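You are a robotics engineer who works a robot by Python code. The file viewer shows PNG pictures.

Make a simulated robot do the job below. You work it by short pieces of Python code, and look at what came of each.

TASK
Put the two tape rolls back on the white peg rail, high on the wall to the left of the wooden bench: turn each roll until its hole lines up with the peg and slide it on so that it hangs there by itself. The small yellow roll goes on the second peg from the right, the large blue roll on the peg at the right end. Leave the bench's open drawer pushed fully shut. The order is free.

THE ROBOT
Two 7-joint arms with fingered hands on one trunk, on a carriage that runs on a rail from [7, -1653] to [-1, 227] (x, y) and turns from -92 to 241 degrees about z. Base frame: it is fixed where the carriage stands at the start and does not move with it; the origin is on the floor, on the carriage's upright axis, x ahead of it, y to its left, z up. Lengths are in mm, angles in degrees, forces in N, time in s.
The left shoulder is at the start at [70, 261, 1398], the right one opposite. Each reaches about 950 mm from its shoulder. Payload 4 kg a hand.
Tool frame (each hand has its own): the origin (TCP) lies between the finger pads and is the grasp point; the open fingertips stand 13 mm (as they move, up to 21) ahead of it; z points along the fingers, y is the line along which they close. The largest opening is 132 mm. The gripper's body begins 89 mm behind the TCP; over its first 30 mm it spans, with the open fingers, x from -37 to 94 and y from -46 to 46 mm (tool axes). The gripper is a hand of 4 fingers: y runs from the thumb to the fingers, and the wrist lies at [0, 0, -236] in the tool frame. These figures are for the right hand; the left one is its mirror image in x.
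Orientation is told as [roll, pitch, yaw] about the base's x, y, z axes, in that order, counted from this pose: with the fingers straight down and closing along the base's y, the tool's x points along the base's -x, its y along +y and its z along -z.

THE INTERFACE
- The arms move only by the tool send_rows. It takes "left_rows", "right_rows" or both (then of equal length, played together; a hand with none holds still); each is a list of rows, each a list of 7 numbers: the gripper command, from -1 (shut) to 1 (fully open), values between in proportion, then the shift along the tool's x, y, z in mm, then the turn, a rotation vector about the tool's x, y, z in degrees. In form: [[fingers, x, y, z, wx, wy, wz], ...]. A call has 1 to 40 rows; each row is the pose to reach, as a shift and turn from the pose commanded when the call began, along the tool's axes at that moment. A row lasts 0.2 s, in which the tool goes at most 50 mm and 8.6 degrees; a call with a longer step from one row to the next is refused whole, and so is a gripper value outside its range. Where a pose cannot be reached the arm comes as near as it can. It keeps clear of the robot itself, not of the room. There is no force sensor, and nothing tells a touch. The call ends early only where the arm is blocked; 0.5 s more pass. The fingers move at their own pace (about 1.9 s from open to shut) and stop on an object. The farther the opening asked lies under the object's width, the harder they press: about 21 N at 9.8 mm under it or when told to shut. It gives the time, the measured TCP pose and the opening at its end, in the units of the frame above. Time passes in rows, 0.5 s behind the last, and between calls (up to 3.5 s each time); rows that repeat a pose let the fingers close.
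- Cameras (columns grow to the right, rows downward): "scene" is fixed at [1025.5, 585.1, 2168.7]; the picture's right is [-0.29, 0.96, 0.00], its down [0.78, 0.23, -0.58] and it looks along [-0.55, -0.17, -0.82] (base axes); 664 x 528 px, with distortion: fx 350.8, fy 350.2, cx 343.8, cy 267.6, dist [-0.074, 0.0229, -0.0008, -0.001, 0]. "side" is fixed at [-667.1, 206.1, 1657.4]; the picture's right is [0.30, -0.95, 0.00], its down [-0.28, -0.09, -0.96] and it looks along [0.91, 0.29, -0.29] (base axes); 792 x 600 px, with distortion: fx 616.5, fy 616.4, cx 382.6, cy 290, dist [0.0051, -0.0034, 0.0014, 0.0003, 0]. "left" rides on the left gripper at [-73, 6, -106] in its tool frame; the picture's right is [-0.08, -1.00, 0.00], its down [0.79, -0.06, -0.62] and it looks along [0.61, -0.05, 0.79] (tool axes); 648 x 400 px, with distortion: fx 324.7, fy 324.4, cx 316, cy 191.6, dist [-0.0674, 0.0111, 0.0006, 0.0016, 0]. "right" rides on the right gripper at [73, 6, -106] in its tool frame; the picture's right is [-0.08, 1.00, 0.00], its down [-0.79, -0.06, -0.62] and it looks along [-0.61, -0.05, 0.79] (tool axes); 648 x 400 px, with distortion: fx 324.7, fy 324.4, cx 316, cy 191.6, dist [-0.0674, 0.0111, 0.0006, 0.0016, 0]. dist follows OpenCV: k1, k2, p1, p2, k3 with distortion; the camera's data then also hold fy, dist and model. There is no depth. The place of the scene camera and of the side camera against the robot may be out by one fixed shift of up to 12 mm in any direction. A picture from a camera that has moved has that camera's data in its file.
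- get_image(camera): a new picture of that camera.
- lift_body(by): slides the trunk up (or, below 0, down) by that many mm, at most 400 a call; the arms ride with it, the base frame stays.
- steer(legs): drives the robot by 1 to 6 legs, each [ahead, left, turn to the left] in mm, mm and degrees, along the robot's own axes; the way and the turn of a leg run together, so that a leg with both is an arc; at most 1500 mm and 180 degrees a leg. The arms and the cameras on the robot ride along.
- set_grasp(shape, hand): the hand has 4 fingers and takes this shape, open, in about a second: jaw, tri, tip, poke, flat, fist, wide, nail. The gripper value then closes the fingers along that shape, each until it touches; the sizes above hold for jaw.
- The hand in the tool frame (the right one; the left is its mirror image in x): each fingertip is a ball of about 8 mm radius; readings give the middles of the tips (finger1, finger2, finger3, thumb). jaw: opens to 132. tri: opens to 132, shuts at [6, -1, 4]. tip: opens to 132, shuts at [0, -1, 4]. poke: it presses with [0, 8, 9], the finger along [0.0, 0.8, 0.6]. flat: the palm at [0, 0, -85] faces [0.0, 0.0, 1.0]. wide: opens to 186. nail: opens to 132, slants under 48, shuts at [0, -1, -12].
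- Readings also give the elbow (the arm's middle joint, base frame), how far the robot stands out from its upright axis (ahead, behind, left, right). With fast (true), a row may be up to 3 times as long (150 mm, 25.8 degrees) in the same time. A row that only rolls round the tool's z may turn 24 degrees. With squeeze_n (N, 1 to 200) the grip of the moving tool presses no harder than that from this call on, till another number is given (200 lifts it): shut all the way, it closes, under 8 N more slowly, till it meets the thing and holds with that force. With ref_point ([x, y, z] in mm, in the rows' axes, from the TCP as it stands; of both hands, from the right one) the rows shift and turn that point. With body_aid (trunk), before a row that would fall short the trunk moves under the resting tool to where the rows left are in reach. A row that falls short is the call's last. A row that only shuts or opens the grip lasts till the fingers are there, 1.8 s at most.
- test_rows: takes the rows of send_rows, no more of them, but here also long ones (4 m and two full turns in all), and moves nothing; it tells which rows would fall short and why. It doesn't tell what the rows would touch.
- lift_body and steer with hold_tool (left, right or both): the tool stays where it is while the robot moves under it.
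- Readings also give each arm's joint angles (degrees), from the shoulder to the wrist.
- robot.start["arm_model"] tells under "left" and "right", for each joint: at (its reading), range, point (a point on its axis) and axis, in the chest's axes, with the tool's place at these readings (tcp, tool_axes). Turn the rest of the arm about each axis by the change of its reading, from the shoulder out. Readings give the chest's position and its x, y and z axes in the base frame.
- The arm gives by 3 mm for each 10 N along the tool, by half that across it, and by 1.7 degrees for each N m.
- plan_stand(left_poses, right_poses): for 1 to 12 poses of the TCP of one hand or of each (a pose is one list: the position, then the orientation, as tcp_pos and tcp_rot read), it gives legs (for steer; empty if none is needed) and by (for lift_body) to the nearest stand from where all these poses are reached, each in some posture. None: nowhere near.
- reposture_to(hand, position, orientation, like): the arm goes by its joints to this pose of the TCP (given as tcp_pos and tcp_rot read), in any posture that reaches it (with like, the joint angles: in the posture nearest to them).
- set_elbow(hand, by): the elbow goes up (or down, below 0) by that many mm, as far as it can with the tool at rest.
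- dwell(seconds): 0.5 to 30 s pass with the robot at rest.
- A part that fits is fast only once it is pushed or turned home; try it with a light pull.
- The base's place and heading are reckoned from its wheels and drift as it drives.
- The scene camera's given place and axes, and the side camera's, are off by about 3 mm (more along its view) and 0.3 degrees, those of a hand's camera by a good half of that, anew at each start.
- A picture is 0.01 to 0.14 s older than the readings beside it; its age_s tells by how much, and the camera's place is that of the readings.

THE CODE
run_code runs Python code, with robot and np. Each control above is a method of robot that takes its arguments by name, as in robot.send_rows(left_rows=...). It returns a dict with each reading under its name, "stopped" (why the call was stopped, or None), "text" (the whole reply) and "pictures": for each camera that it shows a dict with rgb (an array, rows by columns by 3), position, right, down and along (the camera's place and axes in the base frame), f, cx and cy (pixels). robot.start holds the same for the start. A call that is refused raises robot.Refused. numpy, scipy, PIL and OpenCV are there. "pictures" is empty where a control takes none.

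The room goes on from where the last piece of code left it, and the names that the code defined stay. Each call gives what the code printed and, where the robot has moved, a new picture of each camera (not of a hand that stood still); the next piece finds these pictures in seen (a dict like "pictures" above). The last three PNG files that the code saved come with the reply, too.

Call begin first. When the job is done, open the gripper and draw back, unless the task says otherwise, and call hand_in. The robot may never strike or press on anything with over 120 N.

Request:
begin()

```text
The code runs in /workdir/runs/start0.
time_s: 0.0
left_tcp_pos: [380.0, 457.1, 1636.9]
left_tcp_rot: [0.1, 0.0, 0.0]
left_gripper_width: 132.0
left_shape: jaw
left_fingertips: [[-23.2, 74.1, 5.6], [0.3, 73.9, 4.9], [23.2, 74.4, 5.1], [0.1, -76.5, 3.3]]
left_joint angles: [2.6, 146.2, 7.4, 67.4, -37.1, 115.2, -97.3]
left_elbow: [88.4, 466.9, 1710.9]
right_tcp_pos: [482.0, 40.7, 1628.0]
right_tcp_rot: [0.0, -0.1, 0.2]
right_gripper_width: 132.0
right_shape: jaw
right_fingertips: [[23.3, 73.5, 4.2], [-0.1, 75.3, 4.9], [-22.8, 74.0, 4.9], [0.0, -75.1, 4.3]]
right_joint angles: [147.7, -9.6, -102.2, 44.0, 146.9, -115.2, -29.4]
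right_elbow: [271.5, -167.4, 1700.8]
trunk travel left (down, up): [-875.0, 65.0]
robot x, y, heading: [-1.1, 1.7, -0.0]
stands out: [530.0, 219.0, 563.0, 1863.0]
chest position: [0.2, 0.5, 1396.3]
chest axes: [[1.0, 0.0, 0.0], [0.0, 1.0, 0.0], [0.0, 0.0, 1.0]]
at 0 s; pictures: scene, right, left, side
```

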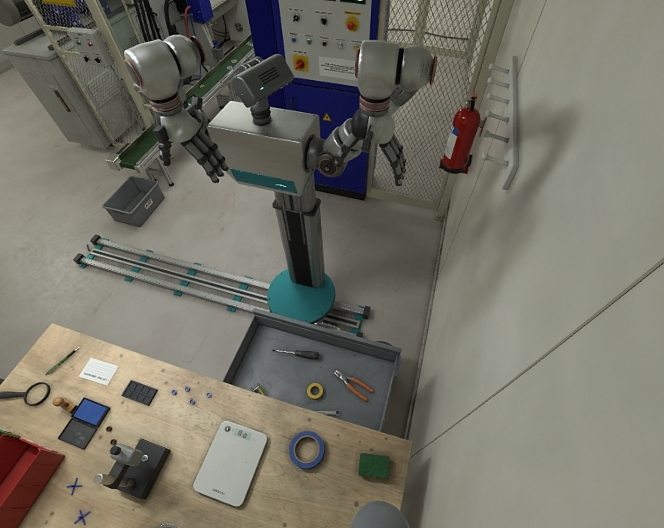

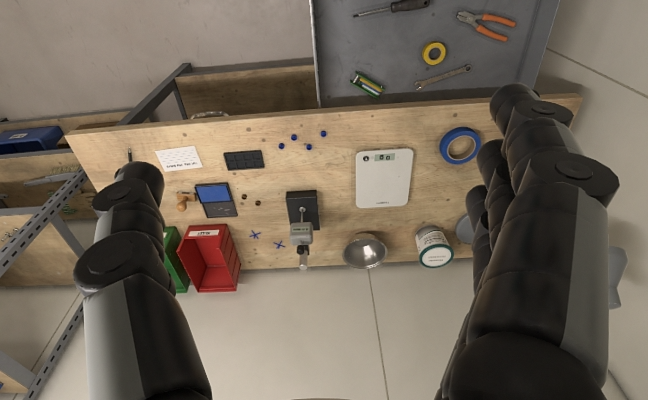

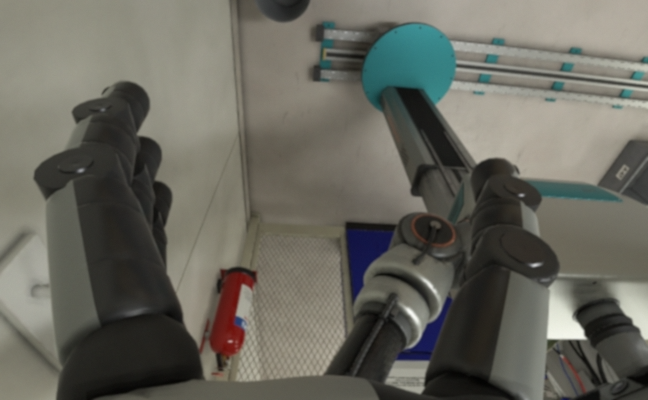

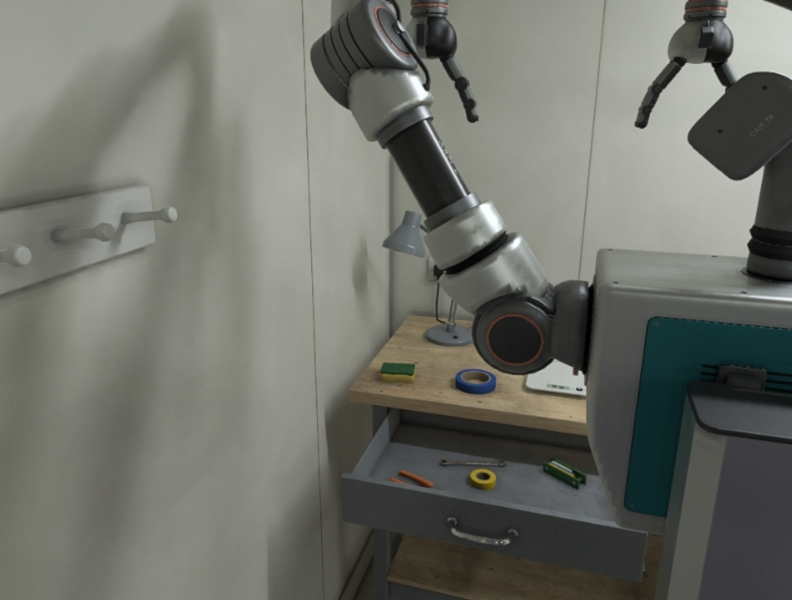

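```python
import numpy as np, cv2, json
from PIL import Image
s=robot.start
print(s.keys())
print(s['arm_model'])
for k,v in s['pictures'].items():
    print(k,{a:(b if a!='rgb' else b.shape) for a,b in v.items()})
def crop(p,box,scale,name):
    im=Image.fromarray(p['rgb']).crop(box)
    im=im.resize((int(im.width*scale),int(im.height*scale)),Image.BICUBIC)
    im.save(name)
P0=s['pictures']
crop(P0['scene'],(420,30,560,210),6,'a.png')
crop(P0['scene'],(210,290,430,500),5,'b.png')
crop(P0['side'],(0,160,220,320),5,'c.png')
print([m for m in dir(robot) if not m.startswith('_')])
```

```text
dict_keys(['stopped', 'text', 'time_s', 'left_tcp_pos', 'left_tcp_rot', 'left_gripper_width', 'left_shape', 'left_fingertips', 'left_joint angles', 'left_elbow', 'right_tcp_pos', 'right_tcp_rot', 'right_gripper_width', 'right_shape', 'right_fingertips', 'right_joint angles', 'right_elbow', 'trunk travel left (down, up)', 'robot x, y, heading', 'stands out', 'chest position', 'chest axes', 'pictures', 'arm_model'])
{'left': {'at': [2.57, 146.2, 7.37, 67.44, -37.06, 115.16, -97.3], 'range': [[-66.0, 170.0], [-23.0, 147.0], [-147.0, 147.0], [2.0, 144.0], [-164.0, 164.0], [-115.0, 115.0], [-172.0, 172.0]], 'point': [[70.0, 187.9, 0.0], [70.0, 261.0, 0.0], [65.8, 323.2, 92.8], [87.0, 465.0, 312.9], [169.0, 494.5, 380.5], [378.9, 456.1, 476.1], [378.9, 456.1, 421.1]], 'axis': [[0.0, -1.0, 0.0], [0.999, 0.0, 0.0448], [0.0373, -0.5563, -0.8301], [0.1529, 0.8241, -0.5454], [-0.8977, -0.1149, -0.4254], [-0.127, 0.9919, 0.0], [-0.0002, 0.0, 1.0]], 'slides': [False, False, False, False, False, False, False], 'tcp': [379.0, 456.1, 239.8], 'tool_axes': [[-1.0, 0.0, -0.0002], [0.0, 1.0, 0.0], [0.0002, 0.0, -1.0]]}, 'right': {'at': [147.66, -9.55, -102.22, 44.02, 146.88, -115.16, -29.44], 'range': [[-66.0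, 170.0], [-23.0, 147.0], [-147.0, 147.0], [2.0, 144.0], [-164.0, 164.0], [-115.0, 115.0], [-172.0, 172.0]], 'point': [[70.0, -187.9, 0.0], [70.0, -261.0, 0.0], [129.0, -242.5, 93.1], [269.4, -169.0, 302.6], [325.7, -103.7, 371.3], [481.7, 41.8, 467.0], [481.8, 41.8, 412.0]], 'axis': [[0.0, -1.0, 0.0], [0.8449, 0.0, -0.5349], [0.5275, 0.1659, 0.8332], [-0.8445, 0.2087, 0.4931], [0.4433, 0.7891, 0.4252], [0.8714, -0.4905, 0.0016], [0.0014, -0.0008, -1.0]], 'slides': [False, False, False, False, False, False, False], 'tcp': [482.1, 41.6, 230.6], 'tool_axes': [[-1.0, -0.0011, -0.0014], [-0.0011, 1.0, -0.0008], [0.0014, -0.0008, -1.0]]}}
scene {'position': array([1025.5,  585.1, 2168.7]), 'right': array([-0.2872,  0.9579,  0.    ]), 'down': array([ 0.7829,  0.2347, -0.5761]), 'along': array([-0.5519, -0.1654, -0.8174]), 'f': 350.8, 'cx': 343.8, 'cy': 267.6, 'fy': 350.2, 'dist': array([-0.074 ,  0.0229, -0.0008, -0.001 ,  0.    ]), 'model': 'radial', 'age_s': 0.045, 'rgb': (528, 664, 3)}
right {'position': array([ 408.1,   47. , 1735.7]), 'right': array([ 7.72e-02,  9.97e-01, -5.00e-04]), 'down': array([ 0.7849, -0.0605,  0.6167]), 'along': array([ 0.6148, -0.0481, -0.7872]), 'f': 324.7, 'cx': 316.0, 'cy': 191.6, 'fy': 324.4, 'dist': array([-0.0674,  0.0111,  0.0006,  0.0016,  0.    ]), 'model': 'radial', 'age_s': 0.023, 'rgb': (400, 648, 3)}
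left {'position': array([ 451.9,  461.7, 1741.7]), 'right': array([ 7.830e-02, -9.969e-01,  2.000e-04]), 'down': array([-0.7855, -0.0616,  0.6158]), 'along': array([-0.6138, -0.0485, -0.788 ]), 'f': 324.7, 'cx': 316.0, 'cy': 191.6, 'fy': 324.4, 'dist': array([-0.0674,  0.0111,  0.0006,  0.0016,  0.    ]), 'model': 'radial', 'age_s': 0.03, 'rgb': (400, 648, 3)}
side {'position': array([-667.1,  206.1, 1657.4]), 'right': array([ 0.3019, -0.9533,  0.    ]), 'down': array([-0.2786, -0.0882, -0.9564]), 'along': array([ 0.9117,  0.2887, -0.2922]), 'f': 616.5, 'cx': 382.6, 'cy': 290.0, 'fy': 616.4, 'dist': array([ 0.0051, -0.0034,  0.0014,  0.0003,  0.    ]), 'model': 'radial', 'age_s': 0.047, 'rgb': (600, 792, 3)}
['Refused', 'start']
at 0 s; pictures: a.png, b.png, c.png
```

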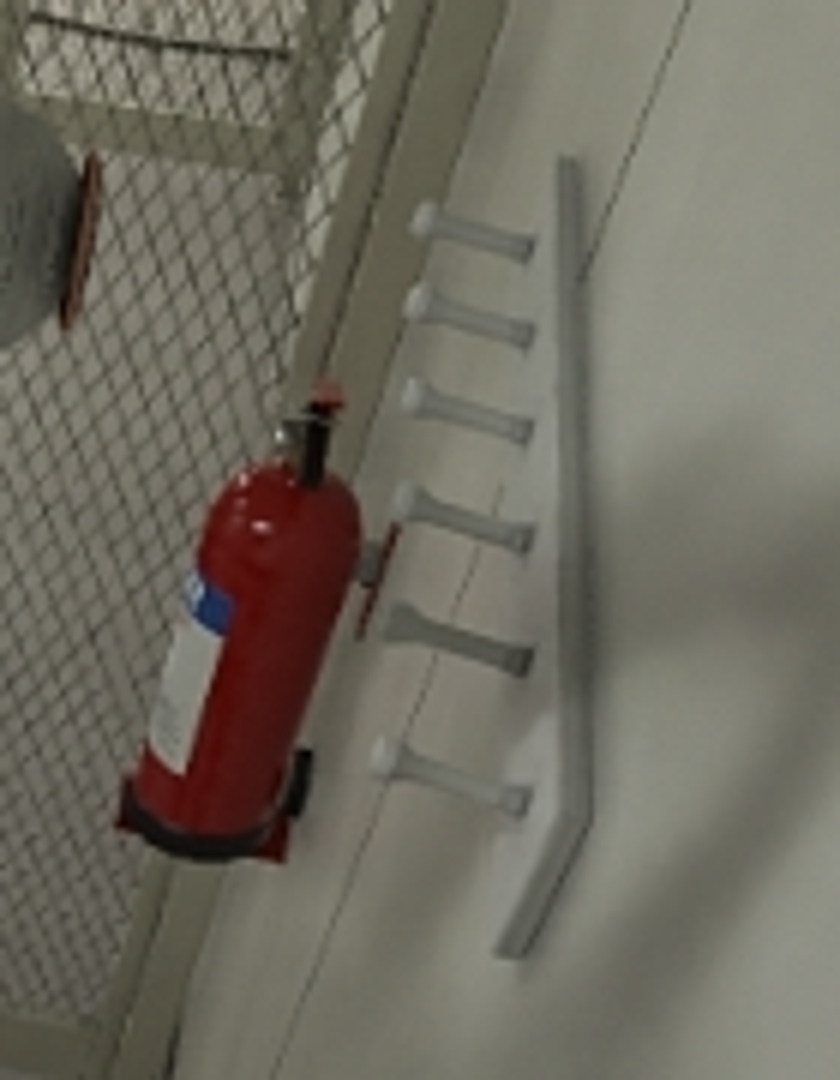

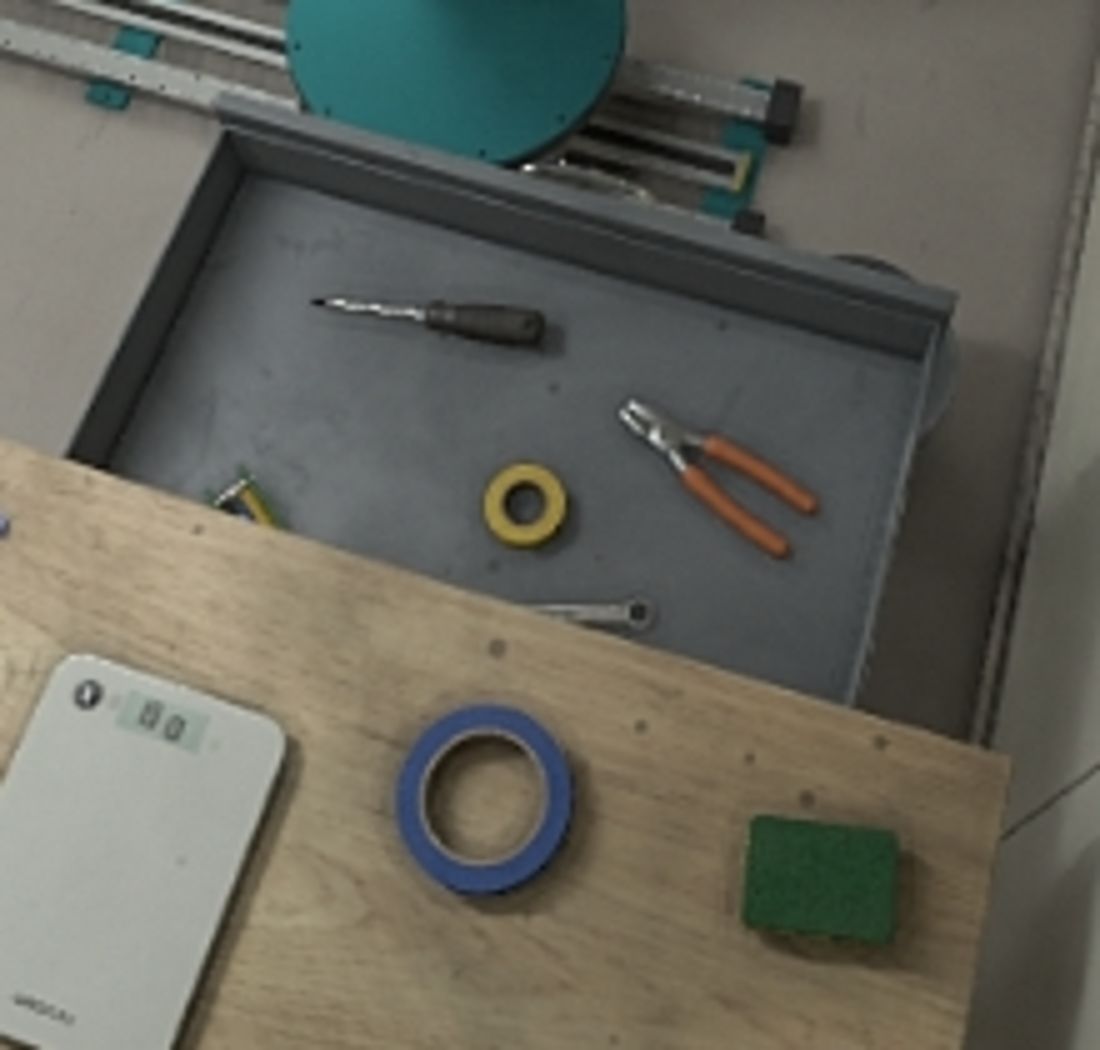

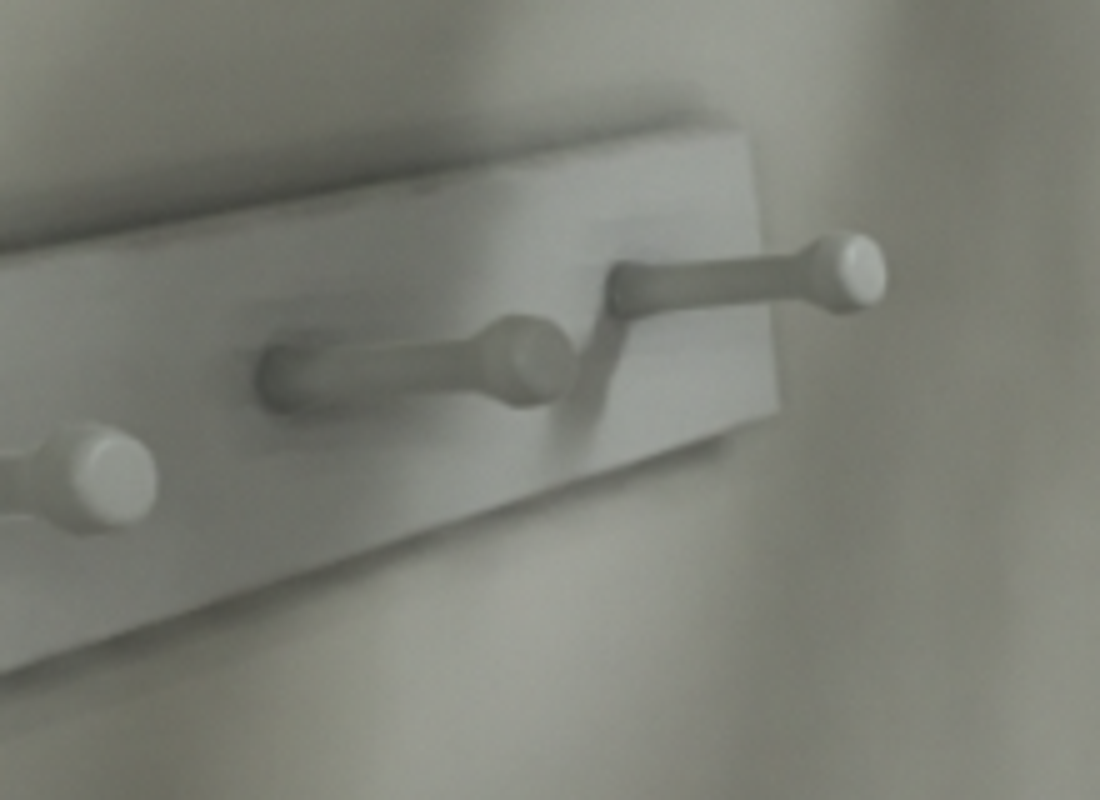

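```python
from scipy.spatial.transform import Rotation as Rot
from scipy.optimize import least_squares
np.set_printoptions(precision=1,suppress=True,linewidth=150)
def Kof(p): return np.array([[p['f'],0,p['cx']],[0,p['fy'],p['cy']],[0,0,1.]])
def Rc(p): return np.array([p['right'],p['down'],p['along']],float).T
def ray(p,uv):
    q=cv2.undistortPointsIter(np.array([[uv]],float),Kof(p),np.array(p['dist'],float),None,None,(3,50,1e-9))[0,0]
    d=Rc(p)@np.array([q[0],q[1],1.]); return d/np.linalg.norm(d)
def proj(p,X):
    X=np.atleast_2d(np.array(X,float)); Xc=(X-np.array(p['position']))@Rc(p)
    uv,_=cv2.projectPoints(Xc,np.zeros(3),np.zeros(3),Kof(p),np.array(p['dist'],float))
    return uv[:,0].squeeze()
def tri(obs):
    A=np.zeros((3,3));b=np.zeros(3)
    for p,uv in obs:
        d=ray(p,uv);M=np.eye(3)-np.outer(d,d);A+=M;b+=M@np.array(p['position'])
    X=np.linalg.solve(A,b)
    return X,[ (proj(p,X)-uv).round(1) for p,uv in obs]
def onplane(p,uv,ax,val):
    d=ray(p,uv);o=np.array(p['position']);return o+d*(val-o[ax])/d[ax]
def cc(box,scale,x,y): return (box[0]+(x+.5)/scale-.5, box[1]+(y+.5)/scale-.5)
A=lambda x,y:cc((420,30),6,x,y); B=lambda x,y:cc((210,290),5,x,y); C=lambda x,y:cc((0,160),5,x,y)
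sc,sd,rr,ll=P0['scene'],P0['side'],P0['right'],P0['left']
print('knob1',tri([(sc,A(388,757)),(sd,C(845,272))]))
print('knob2',tri([(sc,A(398,623)),(sd,C(525,361))]))
print('knob3',tri([(sc,A(408,503)),(sd,C(95,478))]))
print('base1',tri([(sc,A(528,803)),(sd,C(625,290))]))
print('base2',tri([(sc,A(530,661)),(sd,C(280,378))]))
print('rail top corner',tri([(sc,A(563,812)),(sd,C(745,131))]))
print('rail bottom corner',tri([(sc,A(497,955)),(sd,C(780,410))]))
print('yellow',tri([(sc,B(525,503)),(sd,(483,475)),(rr,(434,52))]))
print('blue',tri([(sc,B(484,798)),(sd,(475.5,376)),(rr,(461,147))]))
print('bench corner',tri([(sc,B(1008,760)),(sd,(349,389)),(rr,(582,95))]))
print('drawer corner',tri([(sc,B(957,292)),(sd,(342,475))]))
crop(sd,(330,340,670,600),3.5,'a.png')
crop(rr,(300,0,600,200),4,'b.png')
```

```text
knob1 (array([  52.7,  743.6, 1507.2]), [array([ 0.6, -0.4]), array([1.3, 1. ])])
knob2 (array([ -72. ,  743.3, 1506.3]), [array([ 0.6, -0.5]), array([1.6, 1.3])])
knob3 (array([-195.9,  742.8, 1506.8]), [array([ 0.4, -0.4]), array([1.4, 1.2])])
base1 (array([  53.1,  818.1, 1497.5]), [array([ 0.8, -0.6]), array([1.6, 1.3])])
base2 (array([ -73.4,  817.3, 1497.7]), [array([ 0.6, -0.5]), array([1.5, 1.3])])
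rail top corner (array([ 112.9,  820. , 1536.3]), [array([ 0.3, -0.2]), array([0.6, 0.5])])
rail bottom corner (array([ 116.6,  820.3, 1449.5]), [array([ 0.6, -0.4]), array([1.2, 0.8])])
yellow (array([680.9, 365.9, 768.8]), [array([1. , 0.1]), array([2.1, 0.2]), array([0.4, 0. ])])
blue (array([907.7, 428.7, 928.1]), [array([1.2, 0.2]), array([1.9, 0.1]), array([ 0.5, -0. ])])
bench corner (array([781.6, 754.5, 897.1]), [array([ 2.1, -0.2]), array([2.6, 0.8]), array([0.3, 0.3])])
drawer corner (array([448.4, 651.5, 858.8]), [array([ 0.8, -0.1]), array([1.3, 0.2])])
at 0 s; pictures: a.png, b.png
```

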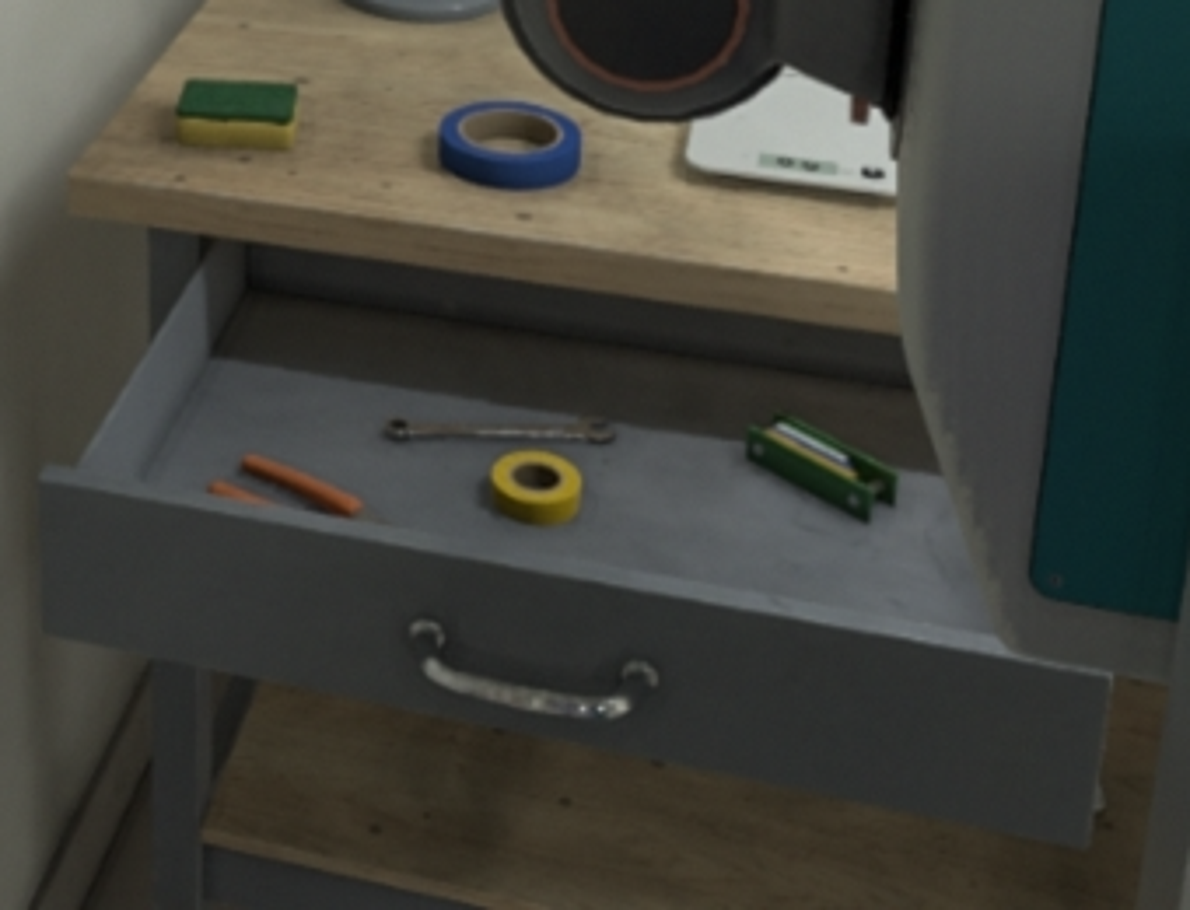

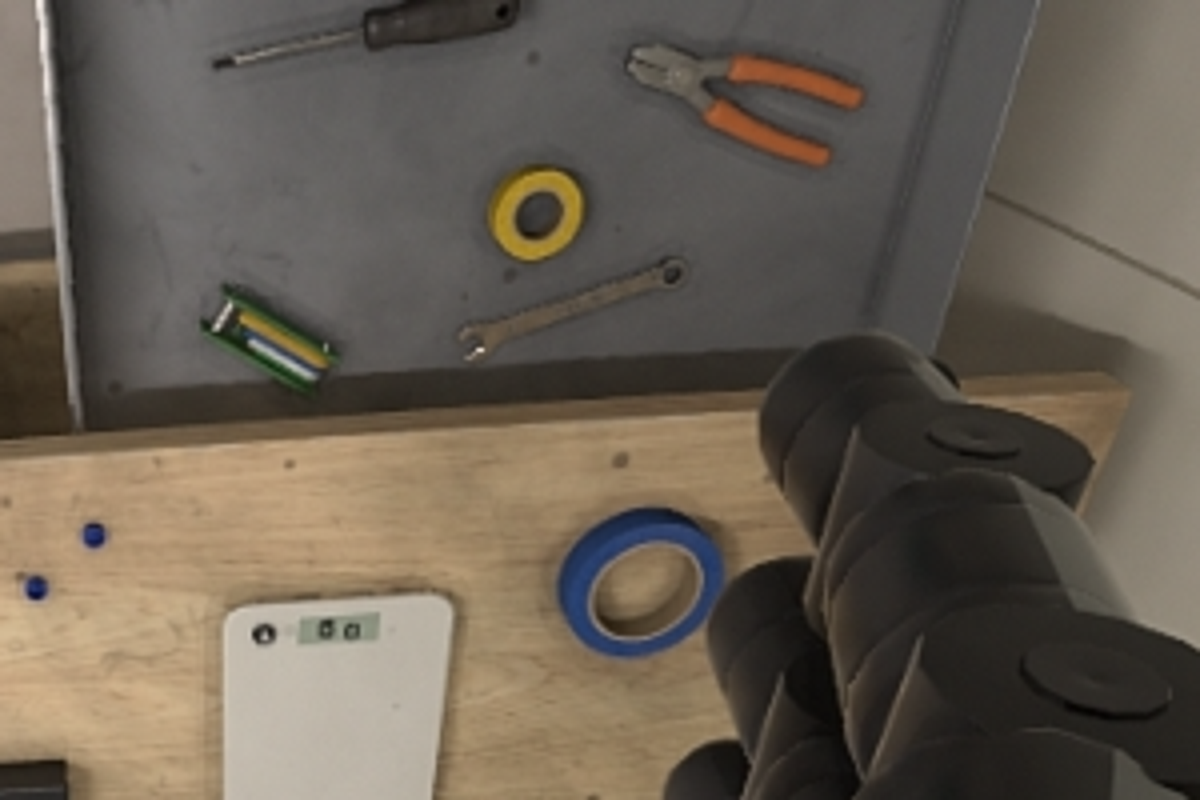

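```python
AM=s['arm_model']
def fk(hand,q,full=False):
    m=AM[hand];T=np.eye(4);pts=[];axs=[]
    for i in range(7):
        a=np.array(m['axis'][i]);a=a/np.linalg.norm(a);p=np.array(m['point'][i])
        pts.append(T[:3,:3]@p+T[:3,3]);axs.append(T[:3,:3]@a)
        R=Rot.from_rotvec(a*np.radians(q[i]-m['at'][i])).as_matrix()
        E=np.eye(4);E[:3,:3]=R;E[:3,3]=p-R@p;T=T@E
    T0=np.eye(4);T0[:3,:3]=np.array(m['tool_axes']).T;T0[:3,3]=m['tcp']
    T=T@T0
    return (T,np.array(pts)) if full else T
R0=np.diag([-1.,1,-1])
def rpy2R(r): return Rot.from_euler('xyz',r,degrees=True).as_matrix()@R0
def R2rpy(R): return Rot.from_matrix(R@R0.T).as_euler('xyz',degrees=True)
def chestT(x,y,h,z):
    T=np.eye(4);T[:3,:3]=Rot.from_euler('z',h,degrees=True).as_matrix();T[:3,3]=[x,y,z];return T
def ik(hand,pos,R,CT,q0,w=0.02,qref=None):
    m=AM[hand];lo,hi=np.array(m['range']).T
    qref=np.array(q0 if qref is None else qref,float)
    def f(q):
        T=CT@fk(hand,q)
        return np.r_[T[:3,3]-pos,300*Rot.from_matrix(T[:3,:3]@R.T).as_rotvec(),w*(q-qref)]
    r=least_squares(f,np.clip(q0,lo+1e-3,hi-1e-3),bounds=(lo,hi),max_nfev=60)
    return r.x,np.linalg.norm(r.fun[:6])
def iks(hand,pos,R,CT,n=16,seed=0):
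    m=AM[hand];lo,hi=np.array(m['range']).T;rng=np.random.default_rng(seed);out=[]
    for k in range(n):
        q,e=ik(hand,pos,R,CT,lo+(hi-lo)*rng.uniform(.1,.9,7),w=0.02,qref=(lo+hi)/2)
        if e<2 and not any(np.abs(q-o[0]).max()<10 for o in out):
            T,pts=fk(hand,q,True);el=CT[:3,:3]@pts[3]+CT[:3,3]
            out.append((q,np.minimum(q-lo,hi-q).min(),el))
    return sorted(out,key=lambda o:-o[1])
T,pts=fk('left',np.zeros(7),True);print(T,pts)
# sizes
def dist_on(p,a,b,z): return np.linalg.norm(onplane(p,a,2,z)-onplane(p,b,2,z))
print('yellow OD',dist_on(sc,B(484,505),B(567,503),769),'ID',dist_on(sc,B(503,502),B(545,502),769))
print('blue OD',dist_on(sc,B(397,798),B(574,798),928),'ID',dist_on(sc,B(426,796),B(545,796),928))
D=lambda x,y:cc((330,340),3.5,x,y)
print('yellow OD',dist_on(sd,D(490,474),D(581,478),769),'ID',dist_on(sd,D(514,475),D(560,477),769))
print('blue OD',dist_on(sd,D(440,130),D(582,134),928),'ID',dist_on(sd,D(463,129),D(559,133),928))
print('drawer front',[onplane(sd,D(*u),0,448) for u in [(42,472),(45,632),(1110,678),(1088,842),(426,634),(638,676)]])
Rdown180=rpy2R([0,0,180])
for nm,pos,R,CT in [('yellow',[681,366,770],Rdown180,chestT(0,0,0,1200)),('yellow0',[681,366,770],rpy2R([0,0,0]),chestT(0,0,0,1200)),('yellow-40',[681,366,770],Rdown180,chestT(0,100,-40,1300)),
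   ('blue',[908,429,922],Rdown180,chestT(0,220,-55,1250)),('blue-90',[908,429,922],rpy2R([0,0,-90]),chestT(0,220,-55,1250))]:
    print(nm)
    for o in iks('left',np.array(pos,float),R,CT,10): print('  ',*o)
```

```text
[[  -0.     1.     0.    69.9]
 [   1.     0.     0.   325.6]
 [   0.     0.    -1.  -939.3]
 [   0.     0.     0.     1. ]] [[  70.   187.9    0. ]
 [  70.   261.     0. ]
 [  70.   261.  -111.8]
 [ 101.2  260.9 -372.6]
 [  69.9  260.9 -478.4]
 [  69.9  325.7 -703. ]
 [  69.9  325.7 -758. ]]
yellow OD 65.47283967957135 ID 33.17393686408858
blue OD 113.94775811324403 ID 76.64539959823574
yellow OD 63.94743002785024 ID 32.32552560890484
blue OD 111.32551124311398 ID 75.18815149933074
drawer front [array([448. , 655.3, 860.1]), array([448. , 655.6, 739.8]), array([448. ,  22.5, 857. ]), array([448. ,  21.5, 746.8]), array([448. , 404.5, 796.5]), array([448. , 276.4, 796.9])]
yellow
   [ 71.8  35.8 -87.5  45.3 -94.9  73.8  99.9] 41.18029398217945 [ 374.9  453.4 1100.9]
   [ 49.1  27.6 -43.3  67.9  48.  -95.7 -67. ] 19.333261070834396 [342.1 414.5 994.5]
   [  59.4  -14.1   52.1   48.1  -49.1  -89.5 -114. ] 8.87670572000298 [ 396.1  194.  1029.8]
   [  69.5  -17.1   79.8   45.7  -73.1  -79.2 -118.5] 5.940374075255111 [ 414.   181.1 1077.2]
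yellow0
   [ 72.5  35.8 -89.4  45.3 -93.4  73.2 -80.1] 41.82827430680031 [ 375.7  453.6 1103.7]
   [ 56.7  34.3 -61.9  69.9  62.1 -87.6 119.5] 27.39220602491811 [ 348.5  447.9 1034.8]
   [ 49.7  28.4 -45.2  68.2  49.6 -94.9 113.8] 20.067547649964325 [342.4 418.8 998.2]
   [ 54.9 -11.2  38.9  50.  -37.1 -94.1  69.6] 11.775518573593615 [ 386.2  207.7 1007.7]
   [ 62.5 -15.5  60.7  47.2 -56.7 -86.4  64.1] 7.512441938204386 [ 402.   187.8 1044.3]
   [  98.4   -2.9  147.    68.4   51.1   44.4 -134.1] 2.842170943040401e-14 [ 442.8  259.2 1228.5]
yellow-40
   [ 13.   82.  -55.2  75.1 -86.9  47.4 118.7] 53.33980702051417 [ 482.8  512.6 1228.8]
   [ -17.3   69.9   -6.1   75.4 -104.3   62.6  117. ] 48.71932233634813 [ 438.4  528.1 1165.5]
   [-22.4  69.7  -7.7  98.2  64.3 -63.7 -38.4] 43.57419369346476 [ 428.   535.8 1165. ]
   [-19.   52.    7.5  96.9  52.2 -81.2 -49.1] 33.81000077652229 [ 377.8  510.1 1075.9]
   [  62.5    6.4  107.    76.2  -65.4  -71.7 -140.8] 29.424618135349988 [ 513.4  103.2 1122.5]
   [  40.     2.8   77.7   79.6  -38.3  -91.9 -125.7] 23.13683640213992 [ 438.9  135.8 1020.2]
   [ 79.7  14.5 133.2  98.7 109.7  52.6   6.1] 13.756660784369728 [ 560.3  121.5 1215.6]
blue
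   [ 12.1  87.4 -24.6  62.8  93.5 -77.7 -61.7] 37.25888573991175 [ 577.9  497.6 1226.6]
   [ 34.4  84.5 -46.2  35.6 -83.1  79.6  93.5] 33.566019989252 [ 585.   482.4 1214.3]
   [101.9  45.8 116.   61.4  64.1  64.9  45.7] 31.007104797653554 [ 624.9  282.4 1286.1]
   [  62.    42.4   68.1   38.9  -45.   -97.  -109.3] 18.03401333609692 [ 609.9  279.7 1140.3]
   [-48.  108.2 -24.6  43.9 -18.1  59.9  81.5] 17.991927401041785 [ 602.5  438.9 1298.4]
   [  11.7   66.1   15.8   60.2   55.1 -100.5  -69.1] 14.47208867937701 [ 569.3  461.8 1115.6]
   [  55.2   43.5   58.2   41.5  -30.  -101.4 -105.5] 13.600738829568698 [ 603.9  293.6 1119.7]
blue-90
   [  53.5   43.9   55.9   42.2  -26.4 -102.4  -14.5] 12.629850591255888 [ 602.3  297.7 1115. ]
   [-55.  118.1 -42.2  51.2  12.3  55.3 158.7] 11.03950647584633 [ 612.6  390.6 1321.1]
   [  48.    45.4   49.    44.7  -14.9 -105.1  -10.5] 9.854868061182358 [ 597.   313.5 1101.2]
   [  38.4   48.9   38.4   49.3    4.6 -108.2   -2.5] 6.813297069577871 [ 587.5  347.8 1084.9]
at 0 s; pictures: none, as the robot has not moved
```

```python
print('extinguisher bottom',tri([(sc,(455,170)),(ll,(238,272))]))
print('extinguisher top',tri([(sc,(473,104)),(ll,(222,362))]))
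print('cabinet corner floor',onplane(sc,(365,199),2,0),onplane(ll,(346,224),2,0))
print('fence corner',onplane(sc,(440,220),2,0))
print('bin thing',tri([(sc,(385,352)),(ll,(283,-5))]))
print('lamp head',tri([(sc,(380,532)),(sd,(405,243)),(rr,(612,280))]))
print('lamp base',onplane(sd,(450,336),2,905))
print('grey bin',onplane(sc,(140,222),2,0),'conveyor',onplane(sc,(135,165),2,600))
print('scale corner',onplane(sc,B(285,735),2,915),onplane(sc,(243,507),2,915),'sponge',onplane(sc,B(745,880),2,930))
crop(ll,(220,0,400,100),5,'a.png')
Rd=rpy2R([0,0,0]);Rp=rpy2R([83,0,0])
for nm,pos,R,CT in [('yellow h60',[681,366,770],Rd,chestT(0,200,60,1300)),('yellow h90',[681,366,770],Rd,chestT(0,200,90,1300)),
   ('blue h80',[908,429,922],Rd,chestT(0,220,75,1250)),
   ('peg2',[-72,780,1503],Rp,chestT(0,0,90,1396)),('peg2 pre',[-72,650,1520],Rp,chestT(0,0,90,1396)),('peg1',[53,780,1473],Rp,chestT(0,0,90,1396))]:
    print(nm)
    for o in iks('right',np.array(pos,float),R,CT,10): print('  ',*o)
```

```text
extinguisher bottom (array([-924.5,  756.8,  690.8]), [array([-0.1,  0.3]), array([0. , 0.3])])
extinguisher top (array([-940.8,  744.6, 1140.6]), [array([-0. , -0.2]), array([-0.1, -0.3])])
cabinet corner floor [-1201.3   112.7     0. ] [-1190.6   109.7     0. ]
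fence corner [-1142.6   782.3     0. ]
bin thing (array([296.2, 582.1, 397.5]), [array([-2.3, -0. ]), array([-3.3,  0.7])])
lamp head (array([1051.7,  678.1, 1279.4]), [array([3., 3.]), array([ 1., -7.]), array([-6.5, -9.3])])
lamp base [1245.2  574.4  905. ]
grey bin [ -395.3 -1656.7     0. ] conveyor [ -464.8 -1417.1   600. ]
scale corner [909.7 283.9 915. ] [1116.8  294.9  915. ] sponge [906.1 598.3 930. ]
yellow h60
   [ 12.2  51.2 -28.2  94.8  50.9 -83.   -8.7] 32.02141207051169 [ 543.7   57.7 1066.3]
   [  13.2   48.7  -13.6   75.8 -129.7   83.7  148.1] 23.944011183325586 [ 542.9   67.8 1062.4]
   [  34.4   62.8  -57.5   73.6 -107.4   66.   157.5] 14.491139850544243 [ 599.3   77.6 1149.6]
   [ 84.   -3.9 134.7  97.1 105.1  46.6  48.3] 12.271085321957116 [ 442.8  451.2 1239.3]
   [ 59.1  65.  -95.7  73.1 -93.4  54.  159.9] 12.10449492120793 [ 621.   104.6 1202.1]
   [ 40.1 -11.2  61.1  77.5 -39.4 -90.8 -82.9] 11.848922403041277 [ 347.2  369.4 1025.9]
   [ 66.5 -11.8 103.7  73.7 -71.5 -66.8 -98.6] 11.198789414903366 [ 389.5  445.4 1145.4]
yellow h90
   [-11.7 100.6 -72.1 105.3  50.6  -7.7  42.9] 38.661527222544436 [ 632.7  287.4 1336.4]
   [ -37.9   32.8   52.1   87.  -131.5   85.8  136.1] 28.121886078783866 [ 483.6  101.  1051.6]
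   [-33.9  27.8  41.8 104.   41.3 -91.4 -27.3] 23.560811933195907 [ 453.4  111.1 1021.5]
   [ 28.1   9.7  89.4  90.4 -28.4 -99.2 -94.3] 15.813991477004706 [355.  440.4 980.8]
   [ 90.5  44.9 145.6 107.1 113.   37.4  16.8] 1.355773405270952 [ 536.4  521.8 1276.4]
   [ -66.   114.4  -23.8   93.  -164.    -6.9  -83.6] 2.0037305148434825e-12 [ 605.4  412.  1331.9]
   [ -66.    58.3   34.2   84.2 -101.1   54.6  152.2] 2.842170943040401e-14 [ 587.2  115.2 1202.8]
blue h80
   [ 57.8  75.  -58.4  31.8 -94.4  83.4 119.8] 29.824416837908995 [ 640.2  236.9 1198.8]
   [ 63.8  37.   58.4  36.2 -39.1 -97.3 -78.5] 17.7102544975548 [ 574.8  407.2 1140.5]
   [  32.6   59.9    0.1   55.8   48.2 -102.1  -44.9] 12.926655696284215 [ 614.6  259.  1109.7]
   [  51.7   41.5   36.    42.8   -7.7 -104.7  -69.3] 10.27394232405905 [ 580.3  370.  1104.4]
   [-63.6 122.2 -27.8  46.1   5.7  57.8 100.2] 2.3847892352972195 [ 628.5  309.8 1308. ]
peg2
   [ 123.    -2.4 -107.    67.6 -136.1   64.   -90.9] 20.615443562837314 [ 215.6  386.2 1590.3]
   [  71.4  -15.1  -27.6   80.3  160.9   77.4 -150.2] 3.1010530656980677 [ 150.   416.3 1309. ]
   [ 67.2 -23.  -36.1  70.1 -29.1 -72.5  42.4] 1.0292211527485051e-09 [  98.5  389.3 1289.1]
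peg2 pre
   [ 136.4    0.1 -107.1   90.8 -128.    76.8  -79. ] 23.087867349259948 [ 231.6  333.7 1659.4]
   [  68.4  -15.   -33.8  104.6  159.3   99.6 -152.5] 4.662828300167661 [ 148.   410.1 1289.5]
   [ 62.4 -23.  -44.8  94.2 -30.5 -94.1  38.3] 3.552713678800501e-15 [  95.2  376.7 1261.1]
peg1
   [ 117.5   18.  -101.6   87.4 -146.7   66.6  -91.9] 17.30826609003384 [ 346.9  395.6 1558.5]
   [ 58.4 -10.9 -31.6  89.5 -22.3 -74.1  32.4] 12.11071512238688 [ 174.6  392.9 1228.5]
   [  57.4  -11.6  -11.6   97.5  164.    74.4 -169.9] 6.224354365258478e-12 [ 179.8  392.9 1226. ]
at 0 s; pictures: a.png
```

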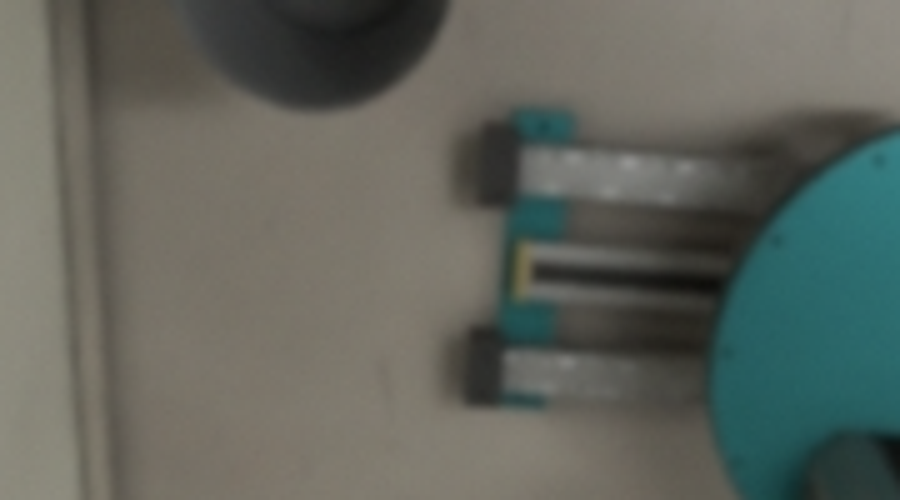

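```python
last=None
def show(r,h='right'):
    global last
    last=r
    print('t',r['time_s'],'stopped',r['stopped'],'| tcp',r[h+'_tcp_pos'],r[h+'_tcp_rot'],'w',r[h+'_gripper_width'],'q',r[h+'_joint angles'],'elb',r[h+'_elbow'],'| base',r['robot x, y, heading'],'chest',r['chest position'])
r=robot.steer(legs=[[0,-400,0],[0,0,90]]);show(r);print(r['text'])
```

```text
t 6.2 stopped None | tcp [-35.7, 79.6, 1627.2] [-0.2, -0.2, 89.5] w 132.0 q [147.7, -9.6, -102.2, 44.0, 146.9, -115.2, -29.5] elb [173.2, -133.4, 1700.6] | base [2.4, -401.2, 89.5] chest [0.8, -401.4, 1398.2]
time_s: 6.2
left_tcp_pos: [-451.4, -17.6, 1637.4]
left_tcp_rot: [-0.1, -0.1, 89.4]
left_gripper_width: 132.0
left_shape: jaw
left_fingertips: [[-23.2, 74.1, 5.6], [0.3, 73.9, 4.9], [23.2, 74.4, 5.1], [0.1, -76.5, 3.3]]
left_joint angles: [2.6, 146.2, 7.4, 67.5, -37.0, 115.1, -97.3]
left_elbow: [-463.3, -309.2, 1710.4]
right_tcp_pos: [-35.7, 79.6, 1627.2]
right_tcp_rot: [-0.2, -0.2, 89.5]
right_gripper_width: 132.0
right_shape: jaw
right_fingertips: [[23.3, 73.5, 4.2], [-0.1, 75.3, 4.9], [-22.8, 74.0, 4.9], [0.0, -75.1, 4.3]]
right_joint angles: [147.7, -9.6, -102.2, 44.0, 146.9, -115.2, -29.5]
right_elbow: [173.2, -133.4, 1700.6]
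trunk travel left (down, up): [-875.0, 65.0]
robot x, y, heading: [2.4, -401.2, 89.5]
stands out: [840.0, 1463.0, 564.0, 327.0]
chest position: [0.8, -401.4, 1398.2]
chest axes: [[0.0099, 1.0, 0.0003], [-1.0, 0.0099, -0.0005], [-0.0005, -0.0003, 1.0]]
at 6 s; pictures: scene, right, left, side
```

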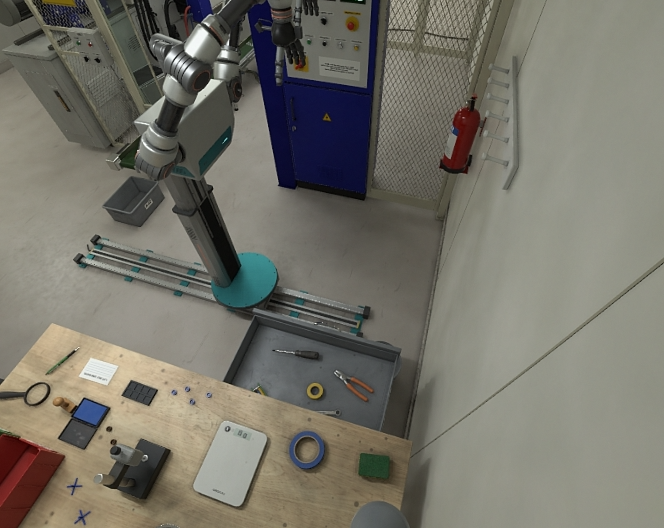

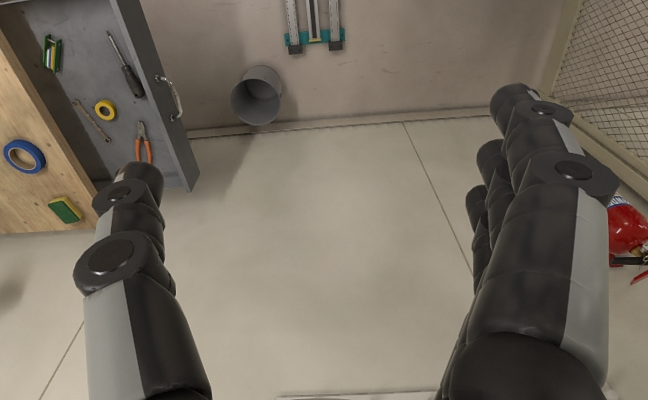

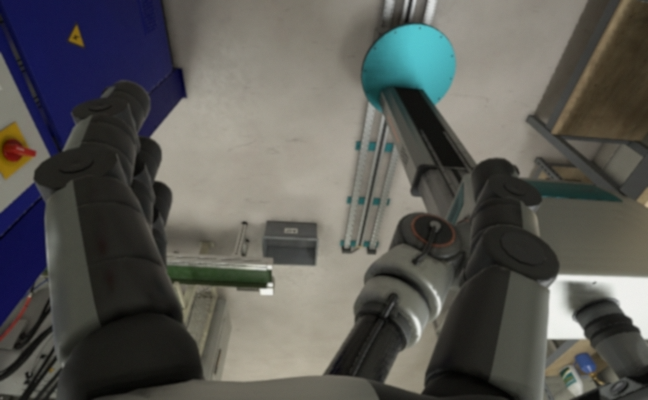

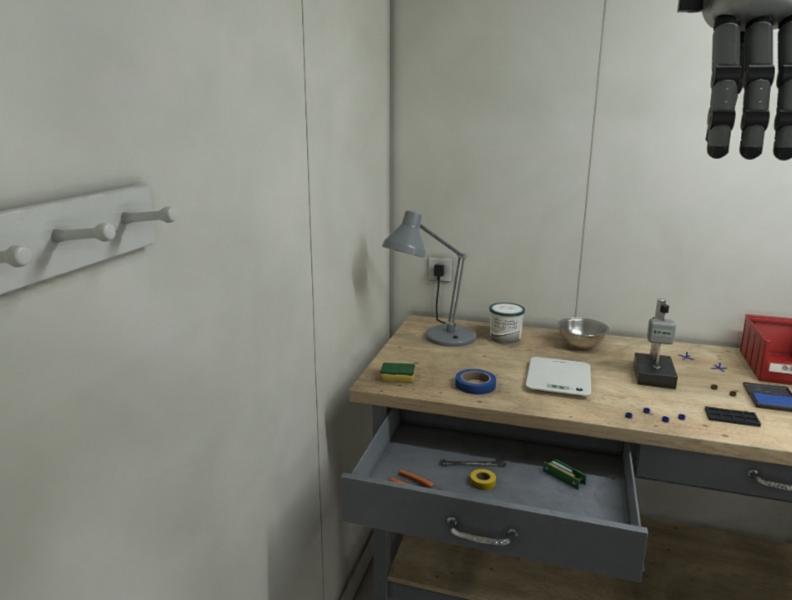

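```python
def CTof(r):
    T=np.eye(4);M=np.array(r['chest axes']).T;U,S,V=np.linalg.svd(M);T[:3,:3]=U@V;T[:3,3]=r['chest position'];return T
CT=CTof(last)
ql=[-12,10,0,40,0,0,0]
T=CT@fk('left',ql);print(T[:3,3],R2rpy(T[:3,:3]))
q0=np.array(last['left_joint angles'])
for t in np.linspace(0,1,8):
    Tt,pts=fk('left',q0+(np.array(ql)-q0)*t,True);print((CT@Tt)[:3,3],CT[:3,:3]@pts[3]+CT[:3,3])
try:
    r=robot.reposture_to(hand='left',position=T[:3,3].tolist(),orientation=R2rpy(T[:3,:3]).tolist(),like=ql);show(r,'left')
except robot.Refused as e: print('refused',e)
```

```text
[-464.4 -130.1  535.3] [27.8  9.8 -2.7]
[-451.2  -17.9 1638. ] [-463.5 -310.1 1710.9]
[-529.8   62.4 1575.2] [-555.9 -296.9 1623.8]
[-616.5  128.6 1493.2] [-614.1 -291.1 1510.4]
[-708.9  167.8 1368.4] [-631.6 -294.8 1384.1]
[-778.8  166.1 1184.6] [-606.2 -307.9 1259.7]
[-781.9  113.   952.2] [-540.9 -328.3 1151.9]
[-680.2    9.1  714.2] [-443.2 -352.  1073.3]
[-464.4 -130.1  535.3] [-324.4 -373.8 1032.6]
t 11.6 stopped None | tcp [-463.8, -128.5, 535.1] [28.0, 9.6, -2.5] w 132.1 q [-12.0, 10.1, -0.1, 39.0, -4.5, 1.3, 4.9] elb [-325.3, -370.9, 1029.7] | base [2.4, -401.2, 89.5] chest [1.8, -401.4, 1397.3]
at 12 s; pictures: scene, left, side
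```

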